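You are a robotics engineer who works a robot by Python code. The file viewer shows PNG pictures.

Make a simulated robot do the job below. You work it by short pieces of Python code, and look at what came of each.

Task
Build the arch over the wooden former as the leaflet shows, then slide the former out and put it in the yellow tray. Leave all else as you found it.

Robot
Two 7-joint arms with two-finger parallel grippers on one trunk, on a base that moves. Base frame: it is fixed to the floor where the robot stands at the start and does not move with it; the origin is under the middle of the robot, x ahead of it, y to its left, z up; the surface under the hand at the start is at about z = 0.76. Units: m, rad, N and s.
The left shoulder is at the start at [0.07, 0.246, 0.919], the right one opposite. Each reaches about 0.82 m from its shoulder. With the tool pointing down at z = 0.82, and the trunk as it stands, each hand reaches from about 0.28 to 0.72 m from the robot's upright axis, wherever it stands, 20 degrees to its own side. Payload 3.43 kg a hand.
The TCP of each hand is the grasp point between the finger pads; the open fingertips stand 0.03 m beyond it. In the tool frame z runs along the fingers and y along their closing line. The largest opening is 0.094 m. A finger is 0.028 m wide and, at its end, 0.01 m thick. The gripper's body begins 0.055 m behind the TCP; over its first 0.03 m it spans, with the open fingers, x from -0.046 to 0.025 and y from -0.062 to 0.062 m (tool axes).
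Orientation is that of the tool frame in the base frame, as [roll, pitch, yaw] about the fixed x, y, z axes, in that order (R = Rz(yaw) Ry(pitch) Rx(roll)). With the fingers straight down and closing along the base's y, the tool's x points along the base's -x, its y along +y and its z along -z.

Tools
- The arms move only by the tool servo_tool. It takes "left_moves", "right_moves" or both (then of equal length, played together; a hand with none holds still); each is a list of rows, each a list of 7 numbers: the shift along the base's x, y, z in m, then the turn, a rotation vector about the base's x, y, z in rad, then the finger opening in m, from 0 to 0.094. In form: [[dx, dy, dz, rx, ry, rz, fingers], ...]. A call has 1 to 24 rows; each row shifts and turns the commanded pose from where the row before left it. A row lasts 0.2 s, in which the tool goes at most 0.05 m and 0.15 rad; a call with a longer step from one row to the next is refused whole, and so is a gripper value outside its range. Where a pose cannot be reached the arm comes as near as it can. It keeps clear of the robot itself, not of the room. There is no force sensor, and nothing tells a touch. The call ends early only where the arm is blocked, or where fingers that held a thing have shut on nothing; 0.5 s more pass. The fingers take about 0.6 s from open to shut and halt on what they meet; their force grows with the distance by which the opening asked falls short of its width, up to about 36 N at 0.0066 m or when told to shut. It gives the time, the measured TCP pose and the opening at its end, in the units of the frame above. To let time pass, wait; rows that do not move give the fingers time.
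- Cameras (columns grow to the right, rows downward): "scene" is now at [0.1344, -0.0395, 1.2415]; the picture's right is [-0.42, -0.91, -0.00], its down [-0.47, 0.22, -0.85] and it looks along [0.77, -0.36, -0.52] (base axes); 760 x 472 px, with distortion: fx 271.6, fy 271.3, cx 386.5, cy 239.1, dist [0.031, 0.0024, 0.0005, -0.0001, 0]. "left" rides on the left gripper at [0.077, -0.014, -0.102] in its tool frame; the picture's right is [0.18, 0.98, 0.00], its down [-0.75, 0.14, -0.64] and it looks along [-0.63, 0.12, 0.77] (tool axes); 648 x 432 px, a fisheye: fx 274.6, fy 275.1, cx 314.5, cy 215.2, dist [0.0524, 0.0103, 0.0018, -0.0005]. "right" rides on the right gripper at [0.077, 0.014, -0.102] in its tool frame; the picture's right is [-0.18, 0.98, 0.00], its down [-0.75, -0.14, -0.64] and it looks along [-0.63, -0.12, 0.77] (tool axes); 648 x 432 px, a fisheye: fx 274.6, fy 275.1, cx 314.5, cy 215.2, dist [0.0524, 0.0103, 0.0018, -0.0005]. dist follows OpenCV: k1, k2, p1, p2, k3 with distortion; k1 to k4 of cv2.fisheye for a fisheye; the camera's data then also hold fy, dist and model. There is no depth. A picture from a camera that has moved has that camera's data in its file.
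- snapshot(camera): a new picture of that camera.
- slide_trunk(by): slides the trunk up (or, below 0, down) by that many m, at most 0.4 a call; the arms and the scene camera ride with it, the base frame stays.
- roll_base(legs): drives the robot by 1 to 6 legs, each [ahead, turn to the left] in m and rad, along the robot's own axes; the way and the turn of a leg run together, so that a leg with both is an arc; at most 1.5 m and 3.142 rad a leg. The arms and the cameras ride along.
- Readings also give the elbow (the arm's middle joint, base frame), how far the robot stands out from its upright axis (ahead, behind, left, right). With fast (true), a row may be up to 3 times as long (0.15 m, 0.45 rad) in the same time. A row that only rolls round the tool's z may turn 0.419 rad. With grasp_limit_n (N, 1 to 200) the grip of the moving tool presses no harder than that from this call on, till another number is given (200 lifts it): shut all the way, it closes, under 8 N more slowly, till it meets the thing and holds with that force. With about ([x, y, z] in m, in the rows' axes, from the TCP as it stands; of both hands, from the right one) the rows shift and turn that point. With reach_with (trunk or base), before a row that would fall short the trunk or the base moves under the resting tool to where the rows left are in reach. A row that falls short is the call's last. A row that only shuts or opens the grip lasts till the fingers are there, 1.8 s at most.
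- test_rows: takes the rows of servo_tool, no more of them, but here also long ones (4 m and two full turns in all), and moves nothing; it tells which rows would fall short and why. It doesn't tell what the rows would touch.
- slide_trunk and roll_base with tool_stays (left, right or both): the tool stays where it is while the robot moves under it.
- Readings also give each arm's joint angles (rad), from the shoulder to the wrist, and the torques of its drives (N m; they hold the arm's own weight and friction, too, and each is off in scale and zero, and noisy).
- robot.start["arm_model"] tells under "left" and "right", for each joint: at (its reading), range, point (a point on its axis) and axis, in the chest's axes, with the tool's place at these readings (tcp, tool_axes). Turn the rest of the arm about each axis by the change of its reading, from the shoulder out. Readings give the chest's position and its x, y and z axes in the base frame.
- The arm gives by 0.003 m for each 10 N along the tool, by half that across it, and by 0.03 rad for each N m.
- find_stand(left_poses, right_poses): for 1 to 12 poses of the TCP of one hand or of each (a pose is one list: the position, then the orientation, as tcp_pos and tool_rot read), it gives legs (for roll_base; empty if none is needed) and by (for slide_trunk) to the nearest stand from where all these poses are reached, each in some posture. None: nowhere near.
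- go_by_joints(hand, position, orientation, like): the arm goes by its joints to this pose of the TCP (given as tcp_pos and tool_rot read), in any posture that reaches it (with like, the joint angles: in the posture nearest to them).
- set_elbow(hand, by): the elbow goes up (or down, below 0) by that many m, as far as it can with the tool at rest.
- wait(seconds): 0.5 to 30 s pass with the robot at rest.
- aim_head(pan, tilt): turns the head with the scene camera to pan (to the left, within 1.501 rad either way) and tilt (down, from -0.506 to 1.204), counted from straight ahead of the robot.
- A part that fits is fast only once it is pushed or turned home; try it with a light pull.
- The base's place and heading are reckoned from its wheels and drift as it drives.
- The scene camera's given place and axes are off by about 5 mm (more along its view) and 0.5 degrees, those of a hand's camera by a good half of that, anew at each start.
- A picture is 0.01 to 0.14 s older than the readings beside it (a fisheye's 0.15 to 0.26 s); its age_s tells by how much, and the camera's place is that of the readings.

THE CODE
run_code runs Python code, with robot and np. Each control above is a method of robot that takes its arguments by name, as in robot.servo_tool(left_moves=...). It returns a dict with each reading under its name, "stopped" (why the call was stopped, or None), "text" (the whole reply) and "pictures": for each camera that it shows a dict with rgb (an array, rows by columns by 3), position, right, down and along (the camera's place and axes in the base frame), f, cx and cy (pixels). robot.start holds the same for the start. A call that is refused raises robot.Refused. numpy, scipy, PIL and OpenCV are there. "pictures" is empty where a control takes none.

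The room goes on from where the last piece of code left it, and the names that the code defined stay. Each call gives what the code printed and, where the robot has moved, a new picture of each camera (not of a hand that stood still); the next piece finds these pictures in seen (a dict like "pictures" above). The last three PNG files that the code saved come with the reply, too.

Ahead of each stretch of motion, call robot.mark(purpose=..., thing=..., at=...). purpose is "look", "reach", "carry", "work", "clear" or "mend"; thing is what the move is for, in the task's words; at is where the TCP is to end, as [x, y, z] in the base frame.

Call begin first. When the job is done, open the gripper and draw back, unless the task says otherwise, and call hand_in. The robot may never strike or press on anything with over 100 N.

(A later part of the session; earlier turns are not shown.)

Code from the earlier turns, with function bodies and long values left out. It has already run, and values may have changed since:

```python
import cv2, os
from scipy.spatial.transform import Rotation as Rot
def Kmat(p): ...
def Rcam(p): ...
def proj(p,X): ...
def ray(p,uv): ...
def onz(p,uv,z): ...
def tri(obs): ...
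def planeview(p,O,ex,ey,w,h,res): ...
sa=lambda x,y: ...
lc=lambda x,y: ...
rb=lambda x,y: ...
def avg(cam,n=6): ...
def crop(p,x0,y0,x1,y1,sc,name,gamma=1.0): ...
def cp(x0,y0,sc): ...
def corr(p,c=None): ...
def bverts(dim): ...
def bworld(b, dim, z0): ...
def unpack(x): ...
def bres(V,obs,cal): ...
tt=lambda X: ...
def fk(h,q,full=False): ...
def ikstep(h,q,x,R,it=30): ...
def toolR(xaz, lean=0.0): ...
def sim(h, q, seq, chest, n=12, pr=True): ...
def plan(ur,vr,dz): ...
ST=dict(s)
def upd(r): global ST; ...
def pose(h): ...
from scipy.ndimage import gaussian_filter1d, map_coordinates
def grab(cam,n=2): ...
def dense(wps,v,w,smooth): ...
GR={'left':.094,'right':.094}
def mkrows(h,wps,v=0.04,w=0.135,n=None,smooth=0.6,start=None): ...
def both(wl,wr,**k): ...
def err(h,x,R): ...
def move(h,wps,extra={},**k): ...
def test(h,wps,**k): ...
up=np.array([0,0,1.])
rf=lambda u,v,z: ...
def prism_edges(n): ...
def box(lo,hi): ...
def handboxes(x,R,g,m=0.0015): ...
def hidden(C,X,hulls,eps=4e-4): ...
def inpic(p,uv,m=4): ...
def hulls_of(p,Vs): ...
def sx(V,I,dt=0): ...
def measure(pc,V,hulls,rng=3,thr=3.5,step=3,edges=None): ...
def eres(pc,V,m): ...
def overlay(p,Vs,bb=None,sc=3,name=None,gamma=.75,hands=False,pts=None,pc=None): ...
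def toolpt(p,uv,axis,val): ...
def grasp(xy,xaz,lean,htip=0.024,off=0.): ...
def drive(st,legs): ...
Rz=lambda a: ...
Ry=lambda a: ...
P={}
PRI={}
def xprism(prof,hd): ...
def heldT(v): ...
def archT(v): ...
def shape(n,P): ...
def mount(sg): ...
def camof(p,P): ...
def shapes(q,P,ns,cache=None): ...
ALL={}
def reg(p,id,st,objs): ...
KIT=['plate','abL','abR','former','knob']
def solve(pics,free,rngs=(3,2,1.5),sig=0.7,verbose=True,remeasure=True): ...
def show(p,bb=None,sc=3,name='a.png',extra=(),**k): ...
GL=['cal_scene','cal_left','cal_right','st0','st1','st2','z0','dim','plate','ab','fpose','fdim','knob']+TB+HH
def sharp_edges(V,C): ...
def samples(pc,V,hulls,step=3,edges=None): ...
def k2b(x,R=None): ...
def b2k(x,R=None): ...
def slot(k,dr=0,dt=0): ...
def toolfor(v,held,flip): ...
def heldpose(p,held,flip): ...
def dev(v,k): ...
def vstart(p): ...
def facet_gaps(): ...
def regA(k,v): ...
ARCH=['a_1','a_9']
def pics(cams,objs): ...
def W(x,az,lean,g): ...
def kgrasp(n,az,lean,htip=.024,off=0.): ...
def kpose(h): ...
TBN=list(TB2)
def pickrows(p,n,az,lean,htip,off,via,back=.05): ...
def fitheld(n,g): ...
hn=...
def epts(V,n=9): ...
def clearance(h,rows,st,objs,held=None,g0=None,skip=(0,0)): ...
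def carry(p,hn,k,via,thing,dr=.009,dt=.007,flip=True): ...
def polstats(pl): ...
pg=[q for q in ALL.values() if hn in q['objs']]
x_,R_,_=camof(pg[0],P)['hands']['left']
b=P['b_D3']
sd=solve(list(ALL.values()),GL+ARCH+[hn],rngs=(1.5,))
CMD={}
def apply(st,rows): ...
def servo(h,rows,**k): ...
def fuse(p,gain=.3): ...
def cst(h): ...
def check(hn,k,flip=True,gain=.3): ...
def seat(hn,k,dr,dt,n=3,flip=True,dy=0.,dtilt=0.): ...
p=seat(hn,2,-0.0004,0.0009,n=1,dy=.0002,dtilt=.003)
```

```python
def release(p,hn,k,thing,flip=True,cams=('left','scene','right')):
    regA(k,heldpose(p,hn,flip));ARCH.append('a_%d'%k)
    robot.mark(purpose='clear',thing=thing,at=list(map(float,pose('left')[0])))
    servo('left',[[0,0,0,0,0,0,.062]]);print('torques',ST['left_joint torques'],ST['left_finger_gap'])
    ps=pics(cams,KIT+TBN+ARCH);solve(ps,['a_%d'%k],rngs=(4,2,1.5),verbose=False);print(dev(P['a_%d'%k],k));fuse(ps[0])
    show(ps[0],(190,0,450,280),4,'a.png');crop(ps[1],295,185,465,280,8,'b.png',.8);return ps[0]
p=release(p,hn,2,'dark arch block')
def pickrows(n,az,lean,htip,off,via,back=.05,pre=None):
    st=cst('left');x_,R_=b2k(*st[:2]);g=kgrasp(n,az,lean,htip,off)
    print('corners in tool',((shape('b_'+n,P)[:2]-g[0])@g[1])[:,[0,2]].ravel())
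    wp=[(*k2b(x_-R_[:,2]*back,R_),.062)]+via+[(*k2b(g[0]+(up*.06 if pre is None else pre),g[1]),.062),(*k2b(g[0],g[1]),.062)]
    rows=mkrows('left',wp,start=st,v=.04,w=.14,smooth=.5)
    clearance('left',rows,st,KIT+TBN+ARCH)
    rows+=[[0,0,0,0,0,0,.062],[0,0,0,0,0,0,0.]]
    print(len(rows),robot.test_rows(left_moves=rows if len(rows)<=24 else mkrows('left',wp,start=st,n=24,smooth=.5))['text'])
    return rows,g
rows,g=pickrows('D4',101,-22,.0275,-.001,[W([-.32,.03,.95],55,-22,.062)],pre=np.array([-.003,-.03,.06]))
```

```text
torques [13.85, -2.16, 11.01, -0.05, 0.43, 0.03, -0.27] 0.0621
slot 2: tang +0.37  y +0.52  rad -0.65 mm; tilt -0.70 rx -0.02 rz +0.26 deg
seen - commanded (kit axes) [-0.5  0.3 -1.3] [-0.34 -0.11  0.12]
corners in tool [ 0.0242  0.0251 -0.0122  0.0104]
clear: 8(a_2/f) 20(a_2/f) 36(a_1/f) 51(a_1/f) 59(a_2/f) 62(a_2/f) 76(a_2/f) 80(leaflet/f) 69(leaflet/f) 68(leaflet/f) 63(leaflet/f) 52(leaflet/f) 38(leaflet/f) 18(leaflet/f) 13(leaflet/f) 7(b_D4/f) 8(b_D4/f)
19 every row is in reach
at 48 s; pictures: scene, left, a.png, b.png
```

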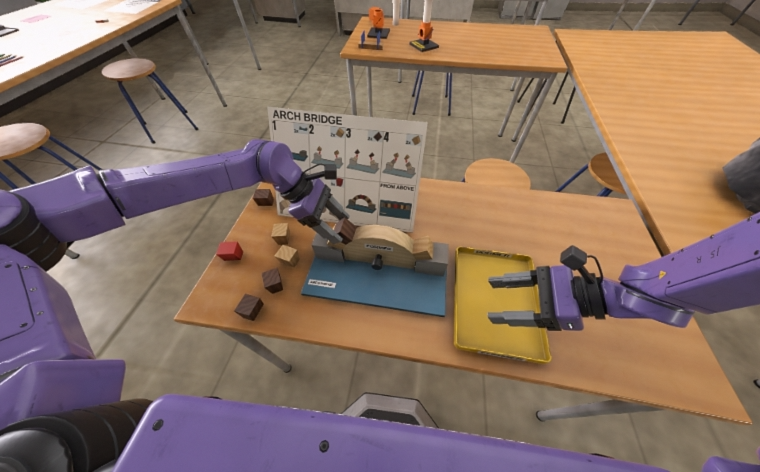

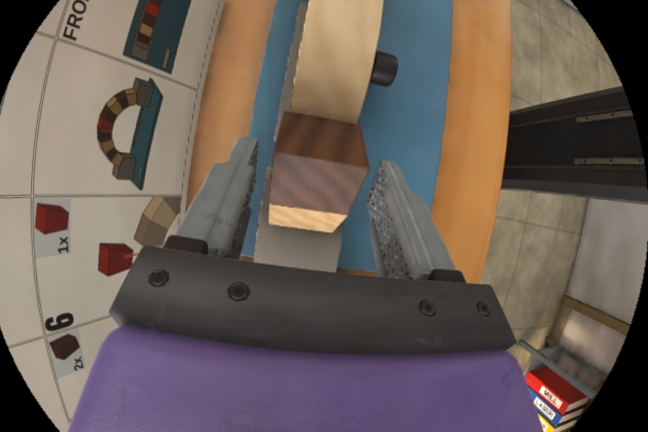

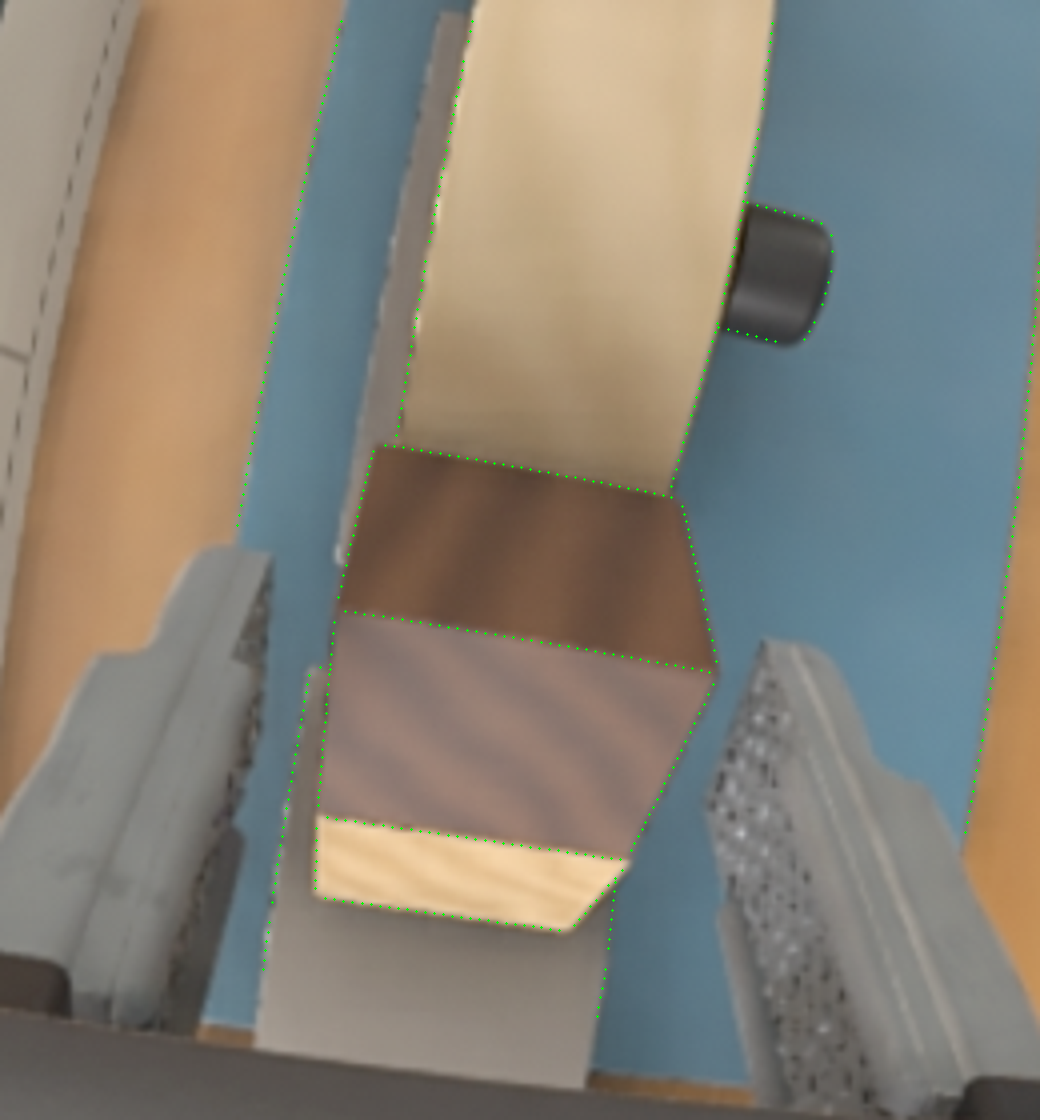

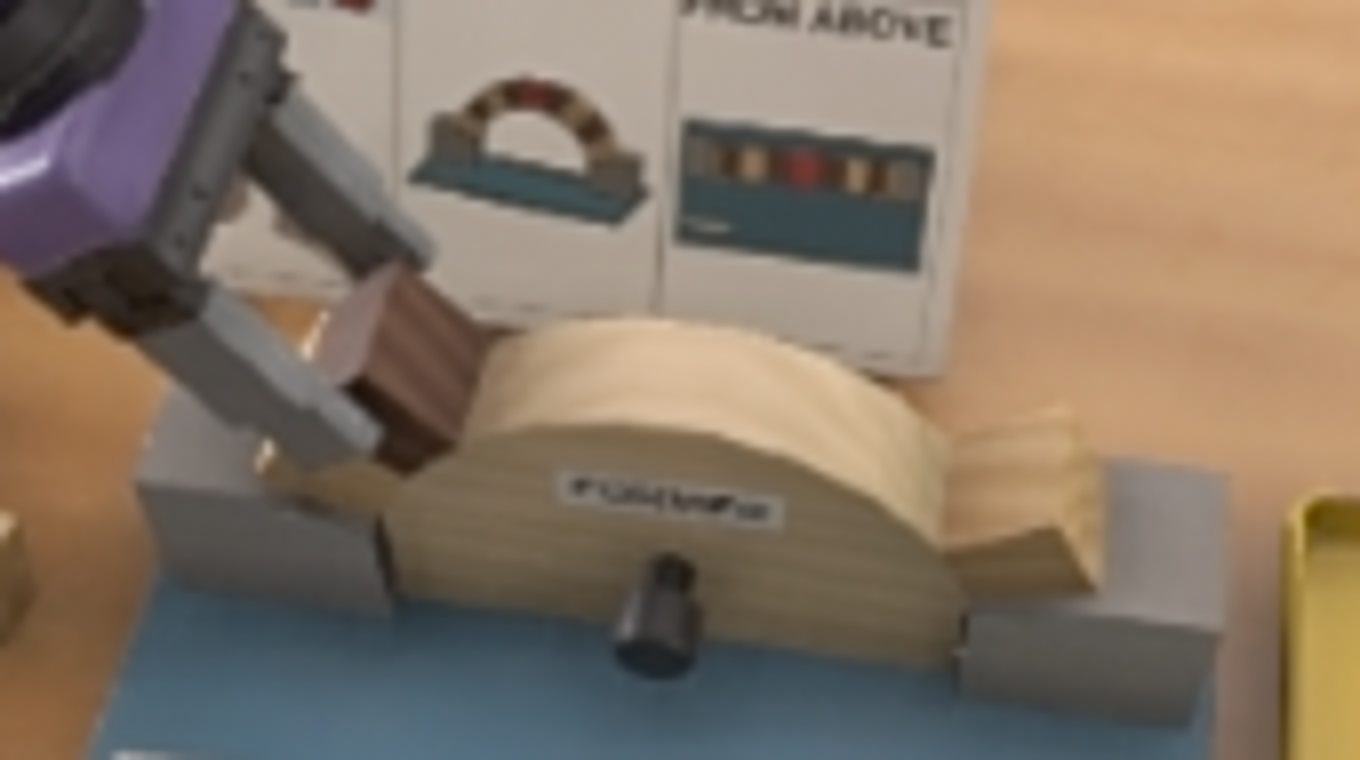

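```python
rows,g=pickrows('D4',101,-22,.0287,-.001,[W([-.32,.03,.95],55,-22,.062)],pre=np.array([-.003,-.03,.06]))
c=clearance('left',rows[:-2],cst('left'),[])
def fitheld(n,g):
    TBN.remove('b_'+n);hn='held_left_'+n;b=P['b_'+n]
    def setp(x_,R_,sg):
        t_=R_.T@(np.r_[b[:2],P['z0']]-x_);z_=R_.T@up
        PRI[hn]=(np.array([t_[0],t_[2],np.arctan2(z_[0],z_[2])%(2*np.pi),0,0,0]),np.array([sg,sg,.004,.0002,.003,.003]));P[hn]=PRI[hn][0].copy()
    setp(g[0],g[1],.002)
    p,=pics(['left'],KIT+TBN+ARCH+[hn]);solve([p],[hn],rngs=(5,3,2),verbose=False);h1=P[hn].copy()
    setp(*camof(p,P)['hands']['left'][:2],.0004);solve([p],[hn],rngs=(3,1.5),verbose=False)
    print('gap',ST['left_finger_gap'],'q',ST['left_joint angles']);print('held: picture-table',np.round((h1-PRI[hn][0])*1e3,1),'fused-table',np.round((P[hn]-PRI[hn][0])*1e3,1),'e',np.round(P['e_'+p['id']]*1e3,1));fuse(p)
    show(p,(100,0,560,290),3,'a.png');return hn,p
if c.min()>.008:
    robot.mark(purpose='reach',thing='dark arch block',at=list(map(float,k2b(g[0]))))
    servo('left',rows);hn,p=fitheld('D4',g)
```

```text
corners in tool [ 0.0238  0.0262 -0.0126  0.0115]
clear: 8(a_2/f) 20(a_2/f) 36(a_1/f) 51(a_1/f) 59(a_2/f) 62(a_2/f) 76(a_2/f) 80(leaflet/f) 69(leaflet/f) 68(leaflet/f) 63(leaflet/f) 53(leaflet/f) 37(leaflet/f) 19(leaflet/f) 13(leaflet/f) 7(b_D4/f) 8(b_D4/f)
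19 every row is in reach
clear: 91(leaflet/f) 103(leaflet/f) 113(leaflet/f) 114(leaflet/f) 113(leaflet/f) 102(leaflet/f) 96(leaflet/f) 80(leaflet/f) 69(leaflet/f) 68(leaflet/f) 63(leaflet/f) 53(leaflet/f) 37(leaflet/f) 19(leaflet/f) 13(leaflet/f) 10(leaflet/f) 8(leaflet/f)
gap 0.0444 q [1.581, 0.838, 1.087, 0.956, 1.511, 0.949, 0.009]
held: picture-table [ 0.2 -0.6  4.7  0.1  0.6 -0.2] fused-table [-0.1 -0.4  0.8  0.1  0.6 -0.3] e [-0.1  0.2 -0.4  0.6  1.4  0.5]
seen - commanded (kit axes) [-2.7  0.6 -0.5] [ 0.25 -0.01 -0.09]
at 53 s; pictures: scene, left, a.png
```

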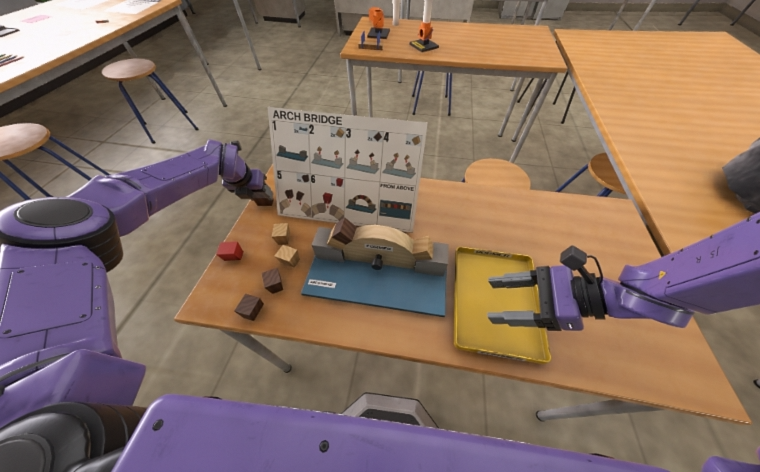

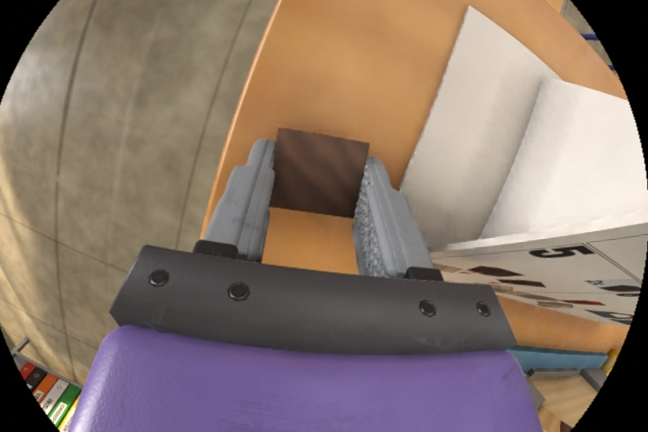

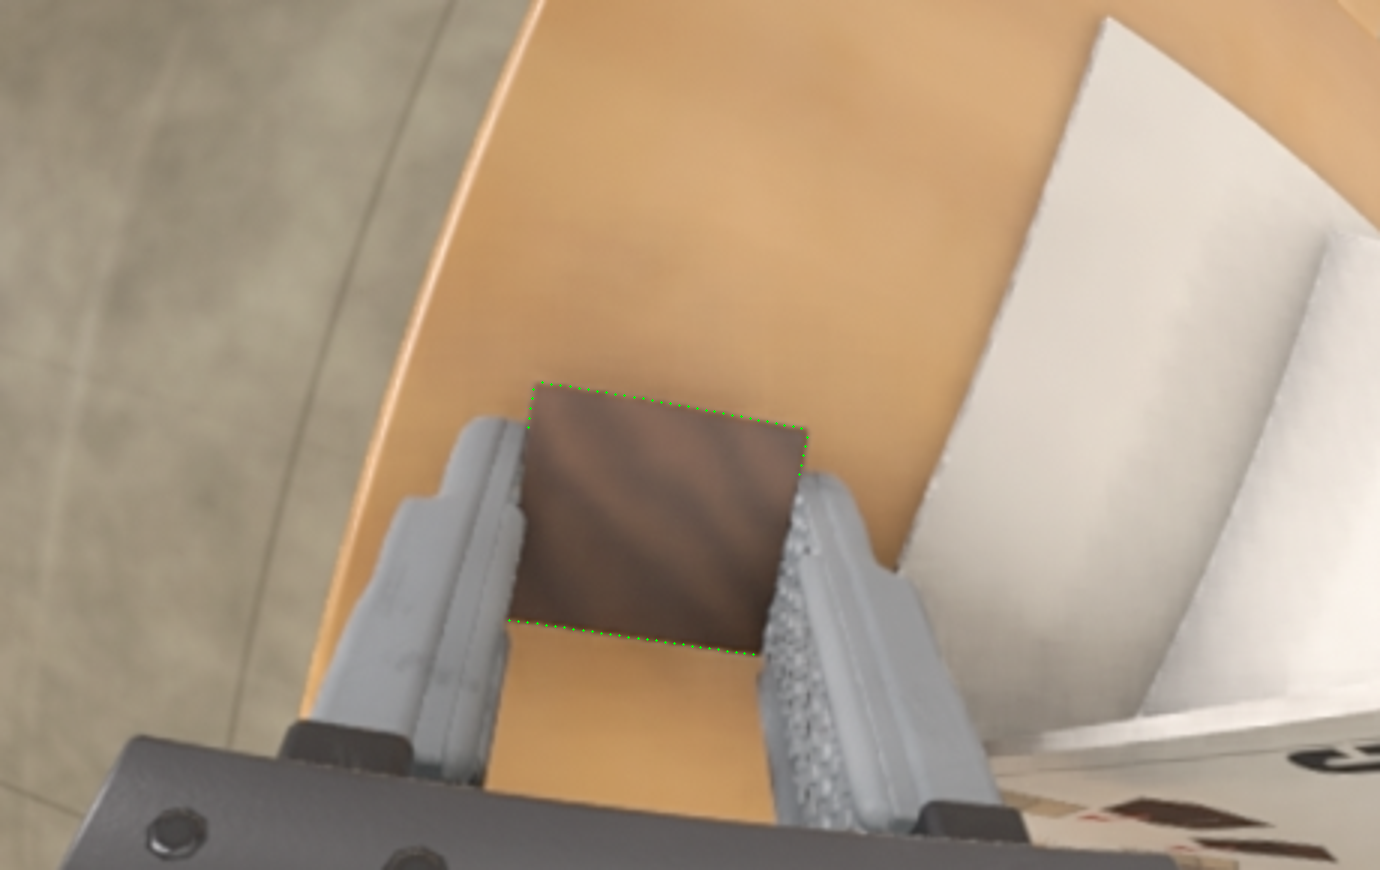

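```python
def carry(p,hn,k,via,thing,dr=.008,dt=.006,flip=True,lift=up*.08,mult=5,minc=.011):
    st=cst('left');x_,R_=b2k(*st[:2]);sg=np.sign(5-k)
    t1=toolfor(slot(k,dr*mult,dt*sg*mult),hn,flip);t2=toolfor(slot(k,dr,dt*sg),hn,flip)
    wp=[(*k2b(x_+lift,R_),0)]+via+[(*k2b(*t1),0),(*k2b(*t2),0)]
    rows=mkrows('left',wp,start=st,v=.04,w=.14,smooth=.5)
    if len(rows)>24: rows=mkrows('left',wp,start=st,v=.048,w=.148,smooth=.5)
    c=clearance('left',rows,st,KIT+TBN+ARCH,hn);print(len(rows));t=robot.test_rows(left_moves=rows)['text'];print(t)
    if not t.startswith('every') or c[:-2].min()<minc: print('NOT MOVED');return p
    robot.mark(purpose='carry',thing=thing,at=list(map(float,k2b(toolfor(slot(k),hn,flip)[0]))))
    servo('left',rows);print('gap',ST['left_finger_gap'],'q',ST['left_joint angles'])
    return check(hn,k,flip)
p=carry(p,hn,8,[W([-.27,.03,.97],60,-10,0),W([-.05,0,1.0],15,12,0)],'dark arch block',lift=np.array([-.004,-.03,.07]))
```

```text
clear: 17(leaflet/body) 21(leaflet/f) 20(leaflet/f) 25(leaflet/held) 46(leaflet/held) 62(leaflet/held) 69(leaflet/f) 64(abL/held) 60(abL/held) 55(a_2/f) 40(a_1/held) 31(a_2/held) 23(a_2/held) 21(a_2/held) 32(a_2/held) 26(former/held) 21(former/held) 21(former/held) 25(former/held) 18(a_9/held) 7(a_9/held)
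21
every row is in reach
gap 0.0444 q [1.899, -0.26, 0.979, 1.054, 1.382, 1.937, -1.117]
held change (not used) [-0.   0.1  0.1 -0.  -0.2 -0.1] e [ 1.1 -0.3 -0.9  0.8  3.9 -1.7]
slot 8: tang -5.10  y +0.41  rad +8.02 mm; tilt -0.20 rx -0.31 rz +0.04 deg
torques [15.16, 5.73, 6.82, -3.83, -0.36, 0.23, -0.28]
seen - commanded (kit axes) [ 0.5  0.7 -0.5] [-0.31 -0.2   0.04]
at 58 s; pictures: scene, left, a.png
```

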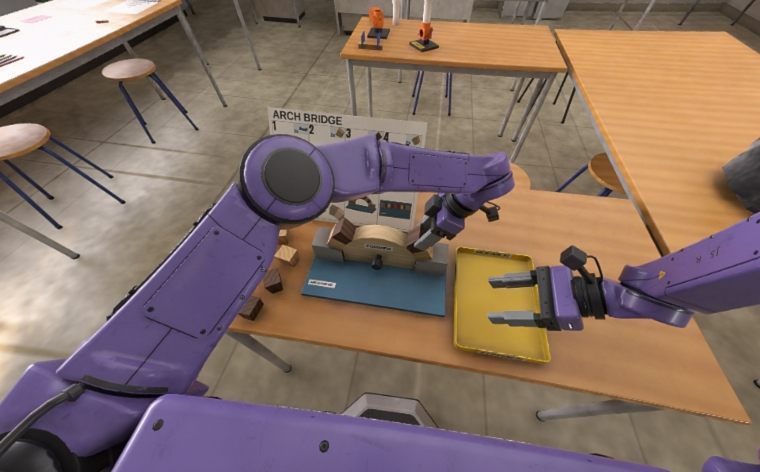

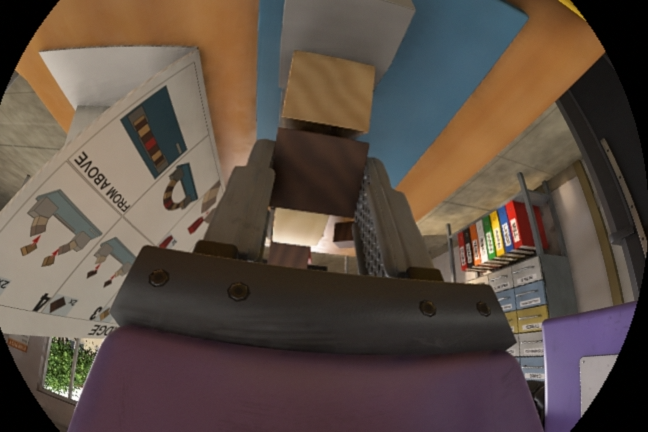

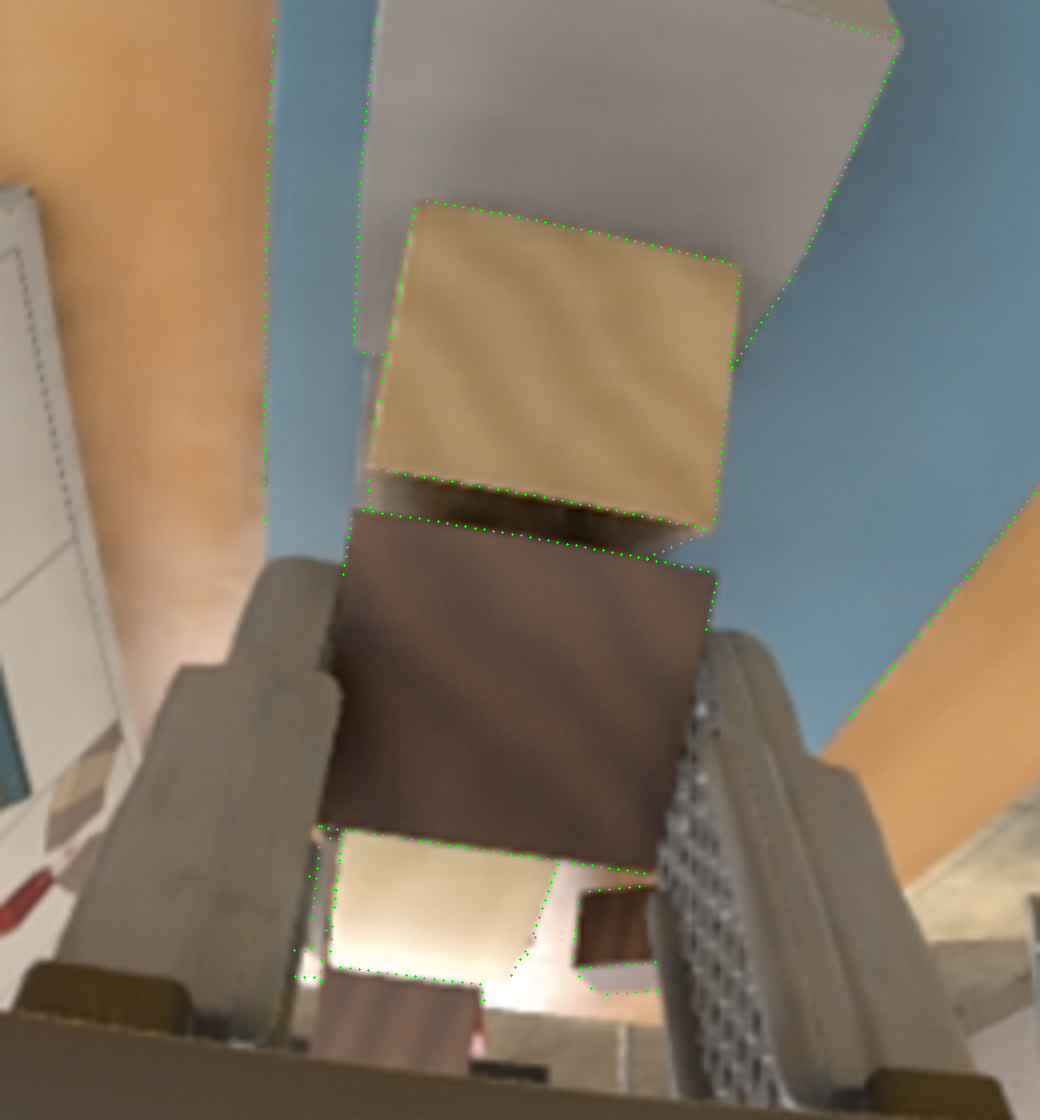

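```python
p=seat(hn,8,-0.0003,-0.0010,n=3)
```

```text
held change (not used) [ 0.5 -0.4 -2.7 -0.  -0.7  0.5] e [ 0.  -0.6 -0.4 -0.4  3.8 -2.8]
slot 8: tang -0.83  y +0.11  rad -0.37 mm; tilt +0.38 rx +0.11 rz +0.01 deg
torques [14.92, 4.22, 6.29, -3.23, -0.43, 0.38, -0.29]
seen - commanded (kit axes) [ 0.4  0.  -0.4] [0.11 0.38 0.01]
at 59 s; pictures: scene, left, a.png
```

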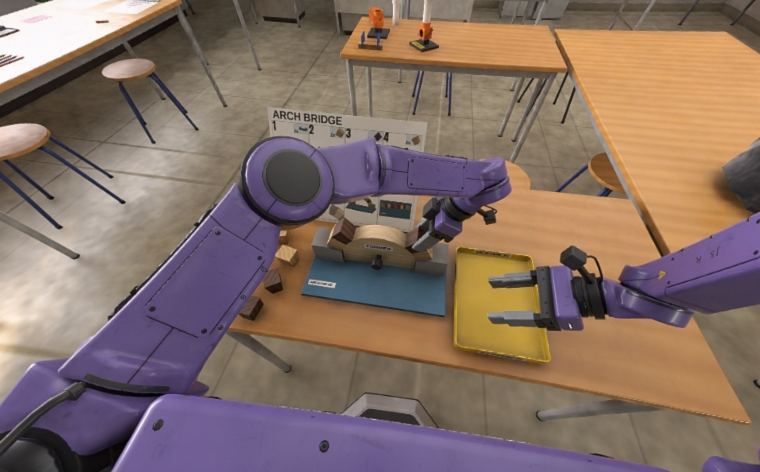

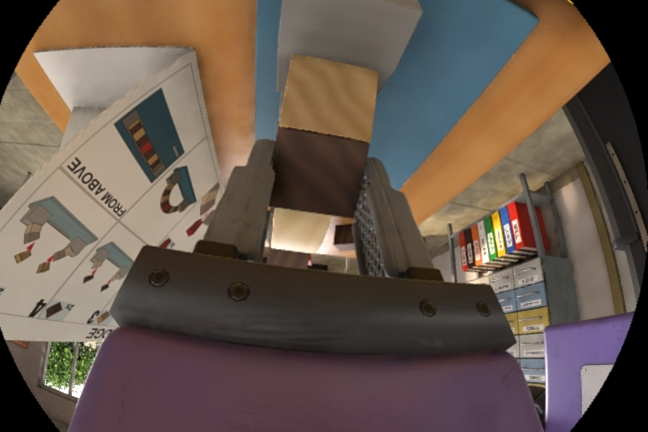

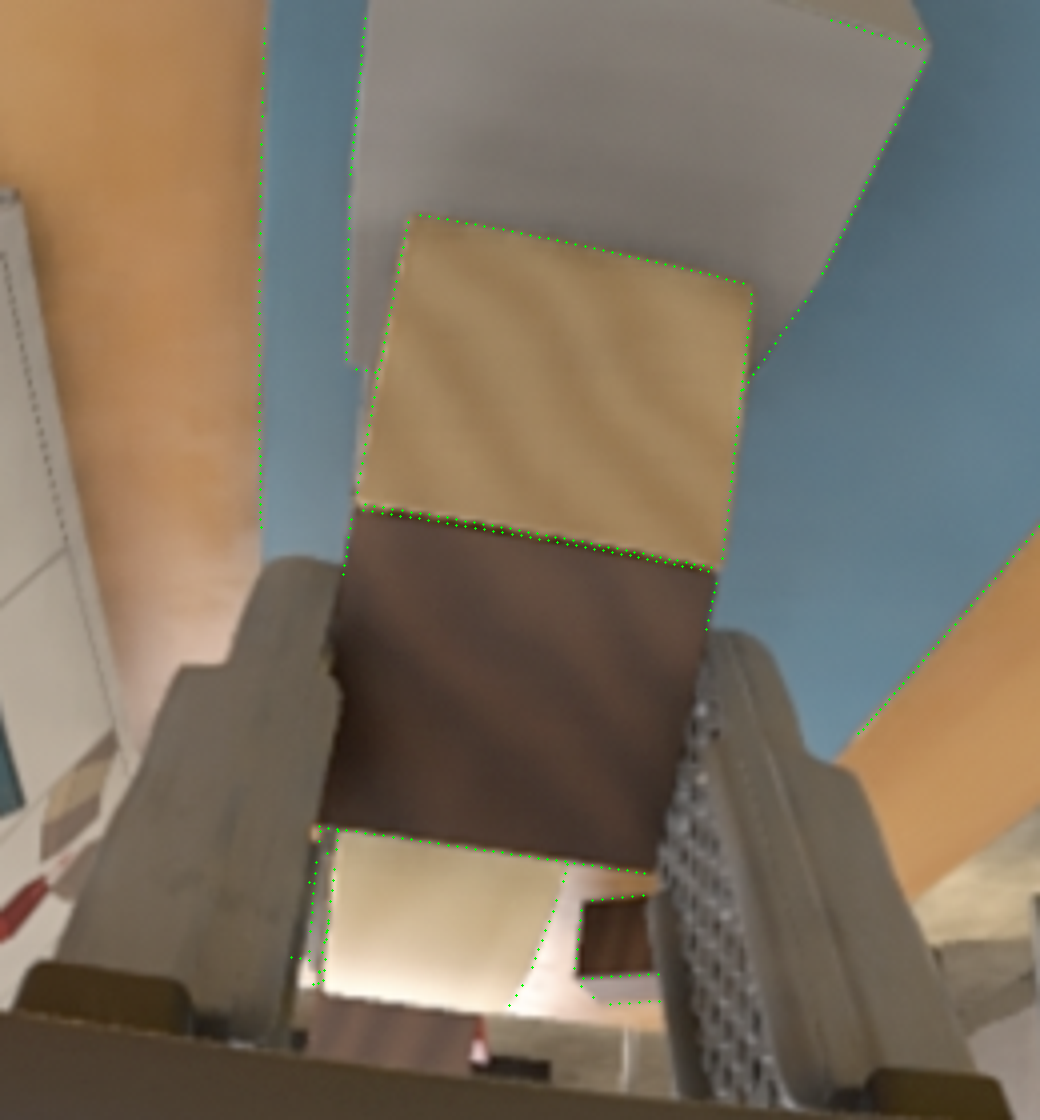

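```python
p=release(p,hn,8,'dark arch block')
rows,g=pickrows('L2',78,0,.024,0,[W([-.06,-.02,1.0],35,10,.062),W([-.2,-.04,.95],68,0,.062)],back=.06)
```

```text
torques [15.27, 4.92, 7.21, -3.42, -0.38, 0.26, -0.28] 0.0618
slot 8: tang -0.16  y -0.03  rad -0.30 mm; tilt +0.22 rx -0.32 rz +0.24 deg
seen - commanded (kit axes) [ 0.4  0.3 -0.6] [0.06 0.31 0.04]
corners in tool [-0.0196  0.0129  0.0196  0.0129]
clear: 8(a_8/f) 13(a_8/f) 22(a_8/f) 27(a_8/f) 48(a_8/f) 55(former/f) 43(a_2/f) 38(a_2/f) 29(a_2/f) 29(a_2/f) 35(a_2/f) 35(a_1/f) 28(abL/f) 17(abL/f) 9(b_L2/f) 9(b_L2/f)
18 every row is in reach
at 60 s; pictures: scene, left, a.png, b.png
```

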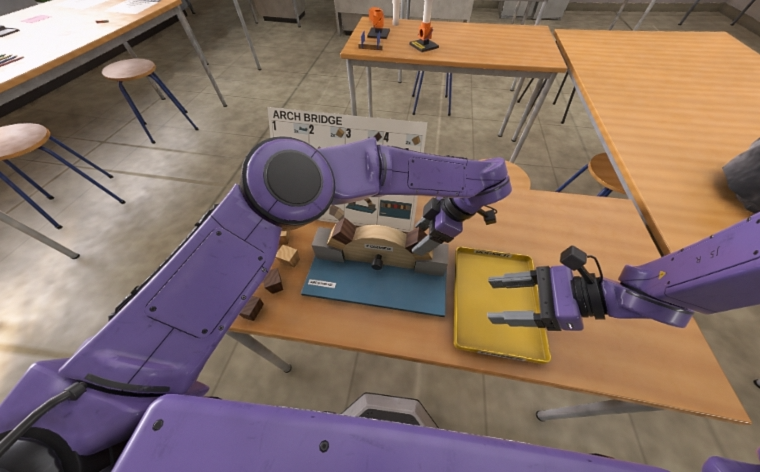

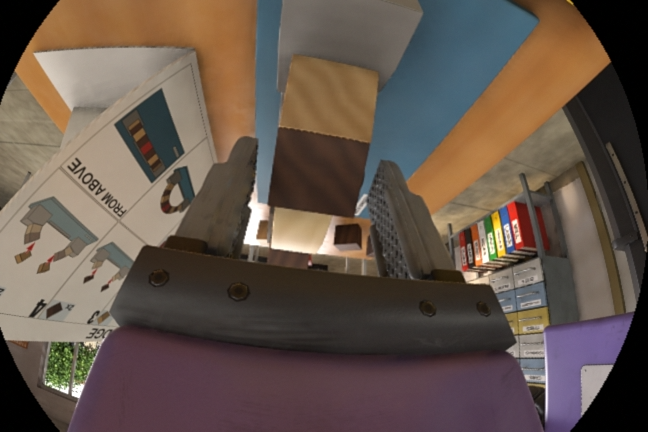

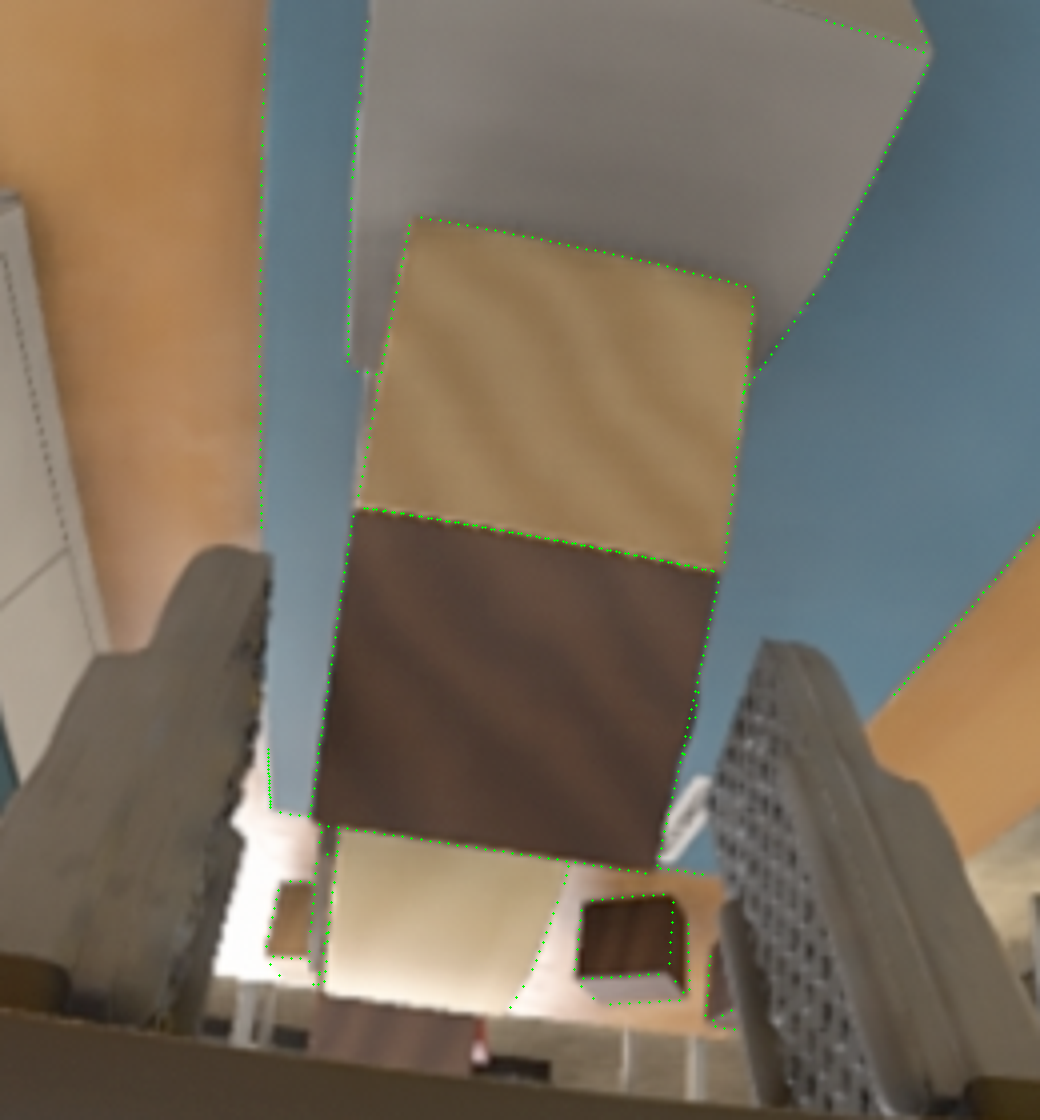

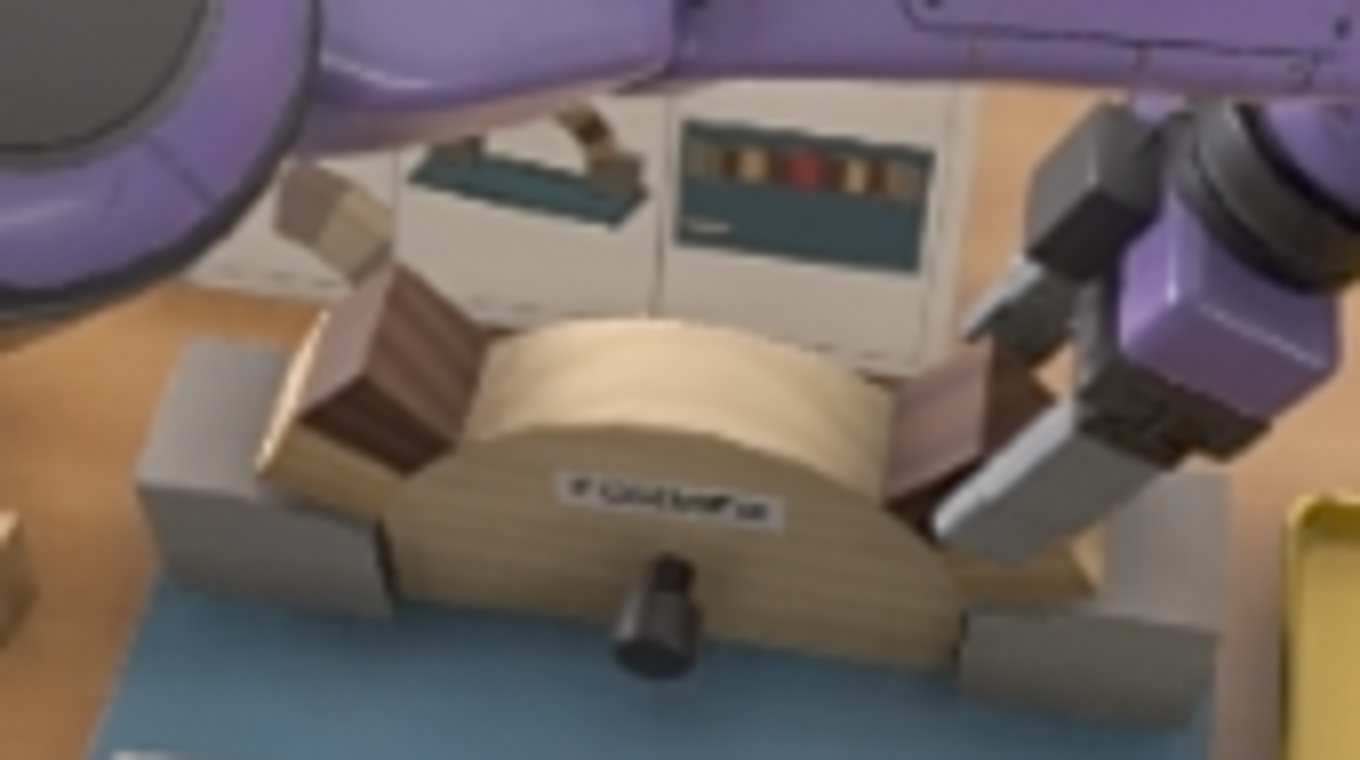

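```python
robot.mark(purpose='reach',thing='light arch block',at=list(map(float,k2b(g[0]))))
servo('left',rows);hn,p=fitheld('L2',g);os.replace('a.png','b.png')
if .042<ST['left_finger_gap']<.0456:
    p=carry(p,hn,3,[W([-.19,-.025,.975],35,-16,0)],'light arch block',lift=up*.09)
```

```text
gap 0.0443 q [1.866, 1.08, 0.892, 1.833, 1.229, 1.335, 0.063]
held: picture-table [ 0.3  0.1 -0.3 -0.  -0.4  0.8] fused-table [ 0.3  0.2 -1.3 -0.  -0.4  0.8] e [ 0.8 -0.1 -0.9 -3.2  0.7  0.3]
seen - commanded (kit axes) [-1.4 -1.   1.1] [ 0.01 -0.16 -0.05]
clear: 19(b_D2/held) 23(b_D2/held) 30(abL/f) 30(abL/held) 34(abL/held) 42(a_1/held) 40(a_1/held) 41(a_2/held) 37(a_2/held) 33(a_1/held) 18(a_2/held) 12(a_2/held) 16(a_2/held) 17(a_2/held) 7(a_2/held)
15
every row is in reach
gap 0.0442 q [1.838, 0.929, 1.173, 1.747, 1.854, 1.201, -1.358]
held change (not used) [-0.1  0.   5.9  0.   0.1 -1. ] e [ 0.8  0.4  0.4 -1.4 -1.7 -1. ]
slot 3: tang +6.75  y -0.45  rad +9.46 mm; tilt -0.26 rx +0.02 rz -0.26 deg
torques [13.37, -2.16, 11.43, -0.45, 0.42, -0.25, -0.25]
seen - commanded (kit axes) [-0.4 -0.3  1.5] [ 0.02 -0.26 -0.26]
at 68 s; pictures: scene, left, b.png, a.png
```

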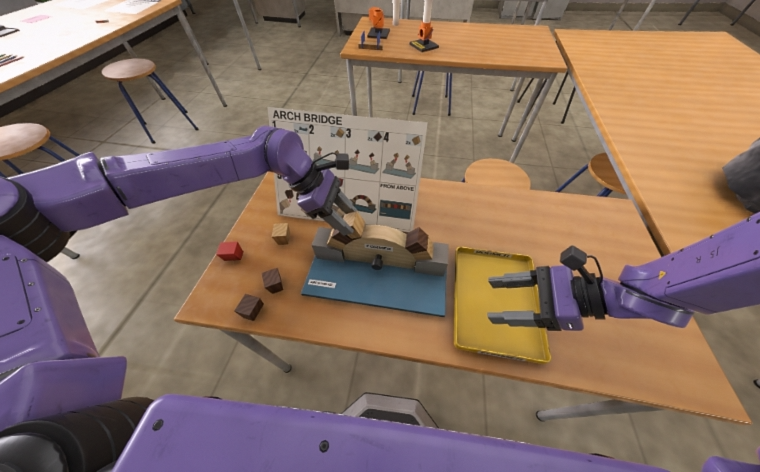

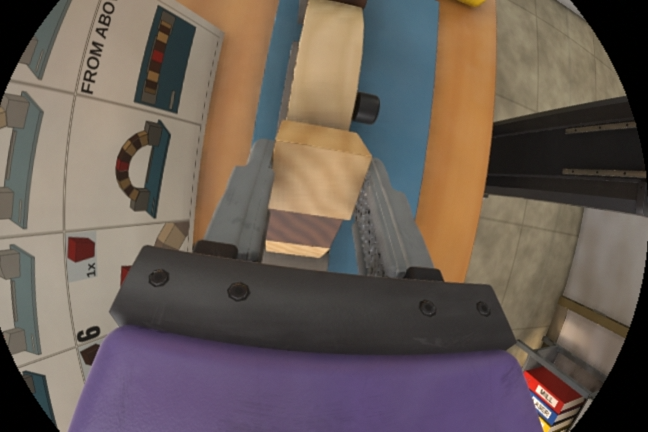

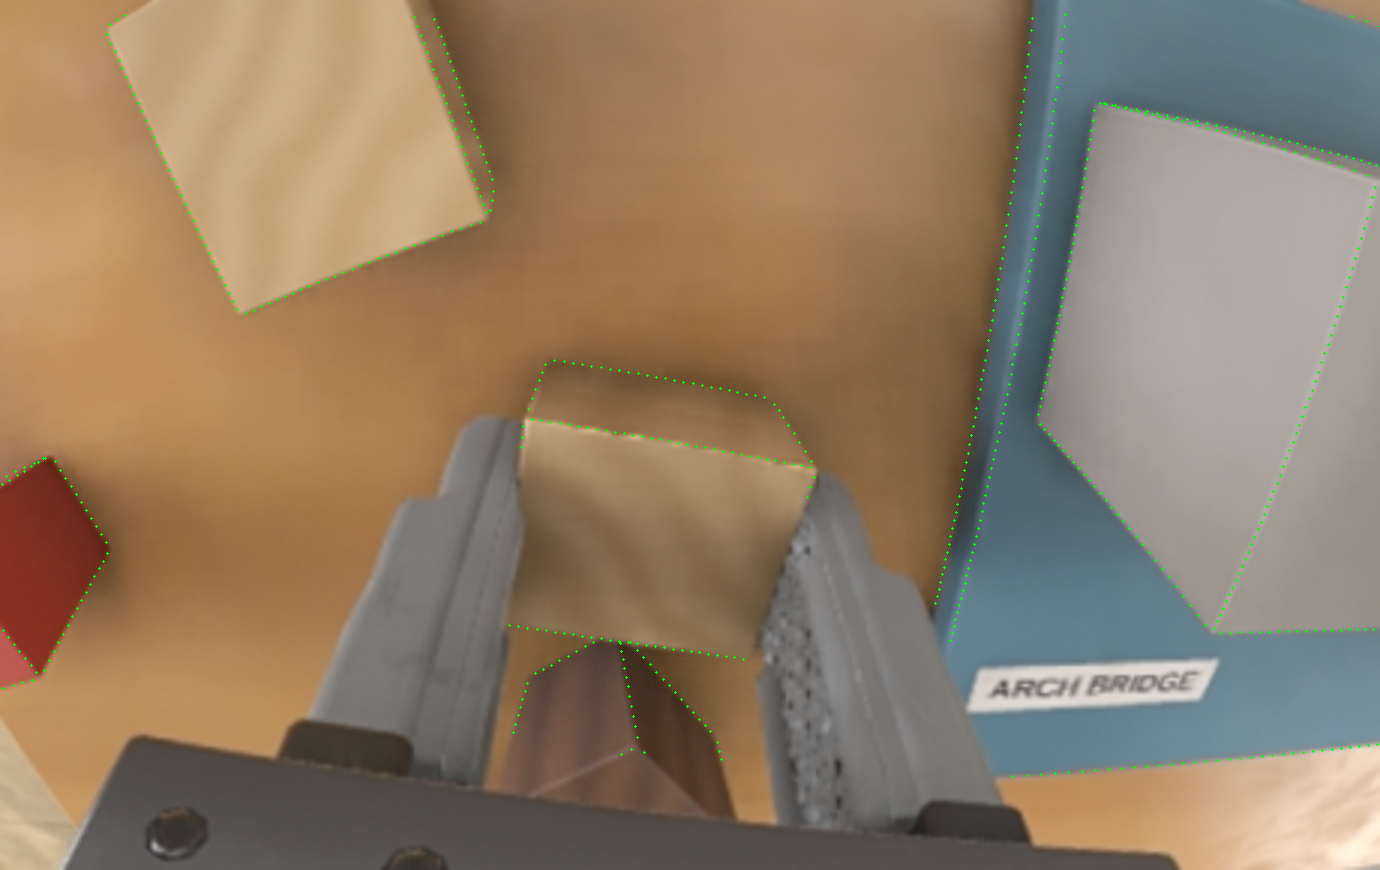

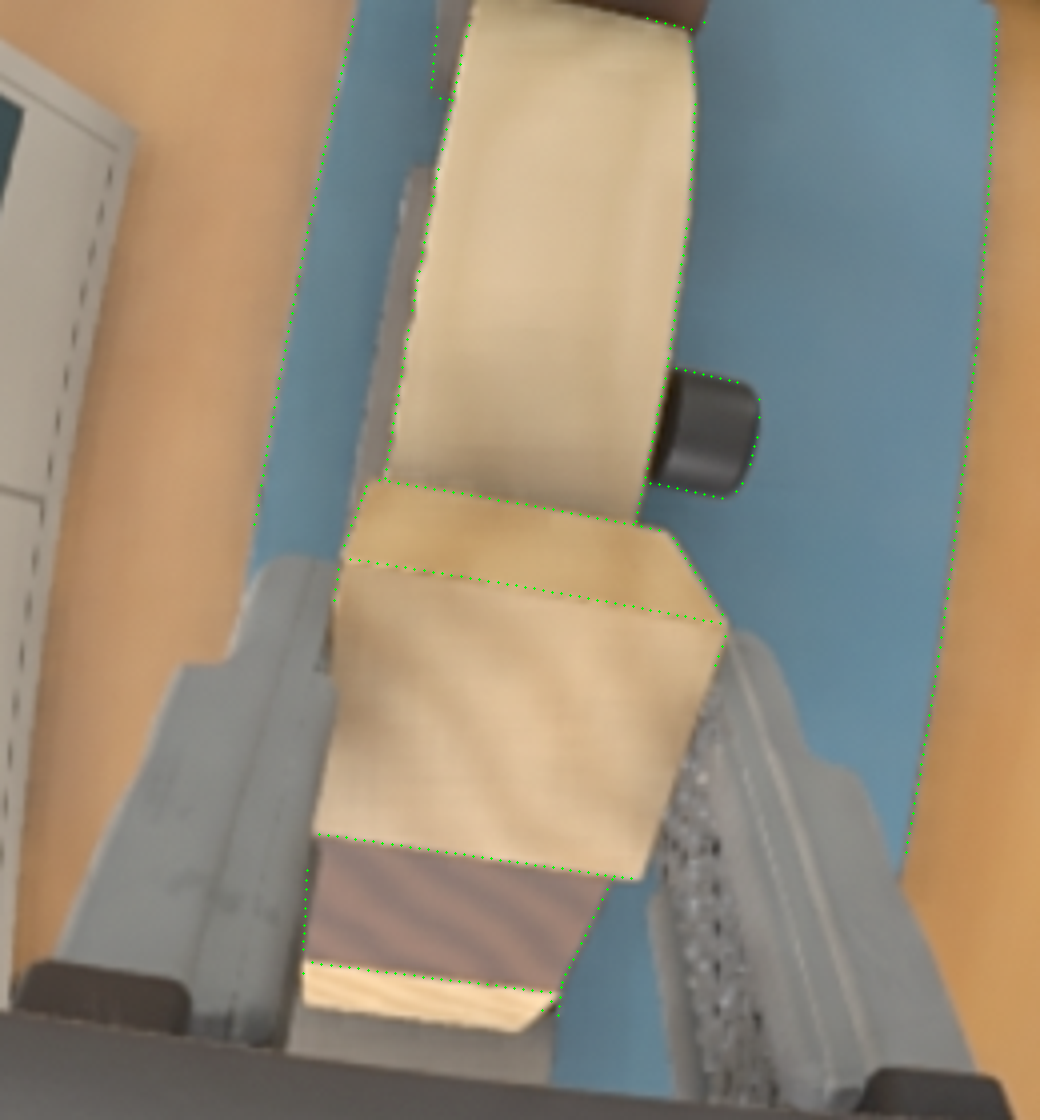

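```python
p=seat(hn,3,-0.0004,0.0005,n=3,dy=.0002)
```

```text
held change (not used) [-0.1  0.1  4.   0.   0.2 -0.9] e [ 0.2  0.  -0.2  0.7 -1.8 -0. ]
slot 3: tang +1.37  y -0.76  rad +0.96 mm; tilt -0.33 rx -0.02 rz -0.17 deg
torques [12.77, -2.0, 10.3, -0.77, 0.22, -0.19, -0.31]
seen - commanded (kit axes) [-0.3 -0.9  1.4] [-0.02 -0.33 -0.17]
at 69 s; pictures: scene, left, a.png
```

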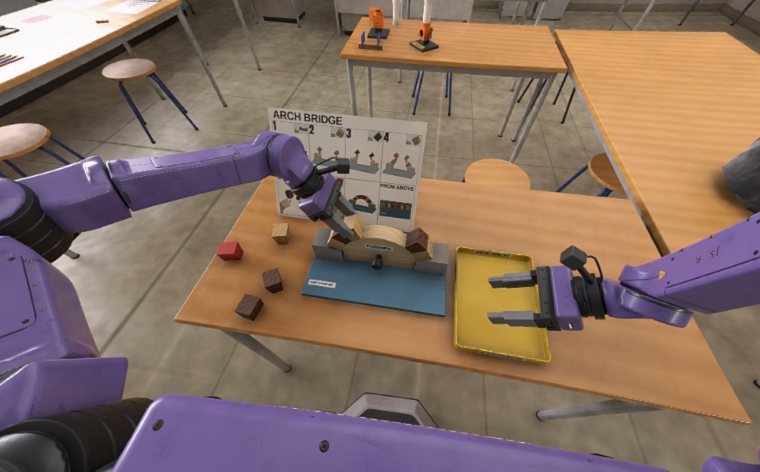

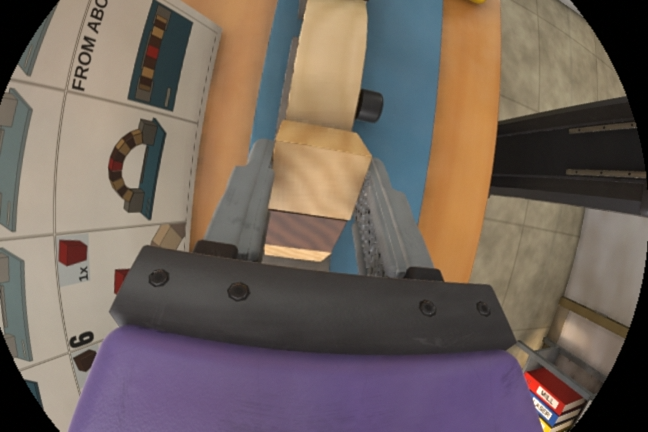

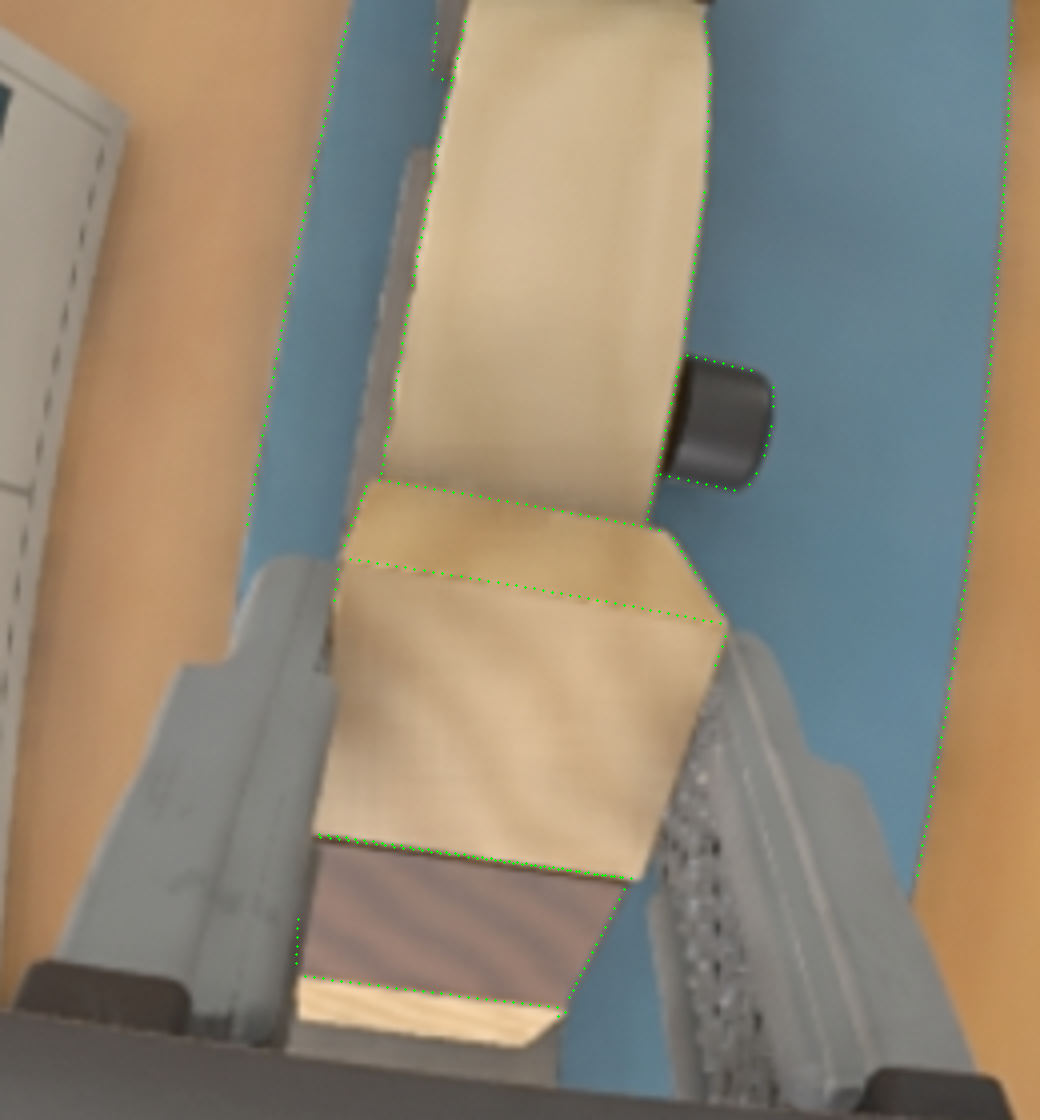

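```python
def nudge(p,hn,k,dr,dt,dy=0.,flip=True,gain=1.):
    v=slot(k,dr,dt);v[1]=dy;c=heldpose(p,hn,flip);t0=toolfor(c,hn,flip);v[3:]=(v[3:]+c[3:])/2;t1=toolfor(v,hn,flip)
    rows=mkrows('left',[(*k2b(*t1),0)],n=1,start=(*k2b(*t0),0));rows=[[a*gain for a in rows[0][:6]]+[0.]]
    servo('left',rows);return check(hn,k,flip)
p=nudge(p,hn,3,-0.0003,0.0002,dy=.0002)
```

```text
held change (not used) [-0.1  0.1  4.3  0.   0.5 -0.7] e [ 0.2  0.1 -0.7  1.6 -0.4  0.2]
slot 3: tang +0.80  y -0.47  rad +0.50 mm; tilt -0.34 rx -0.03 rz -0.11 deg
torques [11.88, -1.27, 8.52, -0.93, -0.54, -0.45, -0.34]
seen - commanded (kit axes) [-0.2 -1.2  1.9] [-0.03 -0.4  -0.15]
at 70 s; pictures: scene, a.png
```

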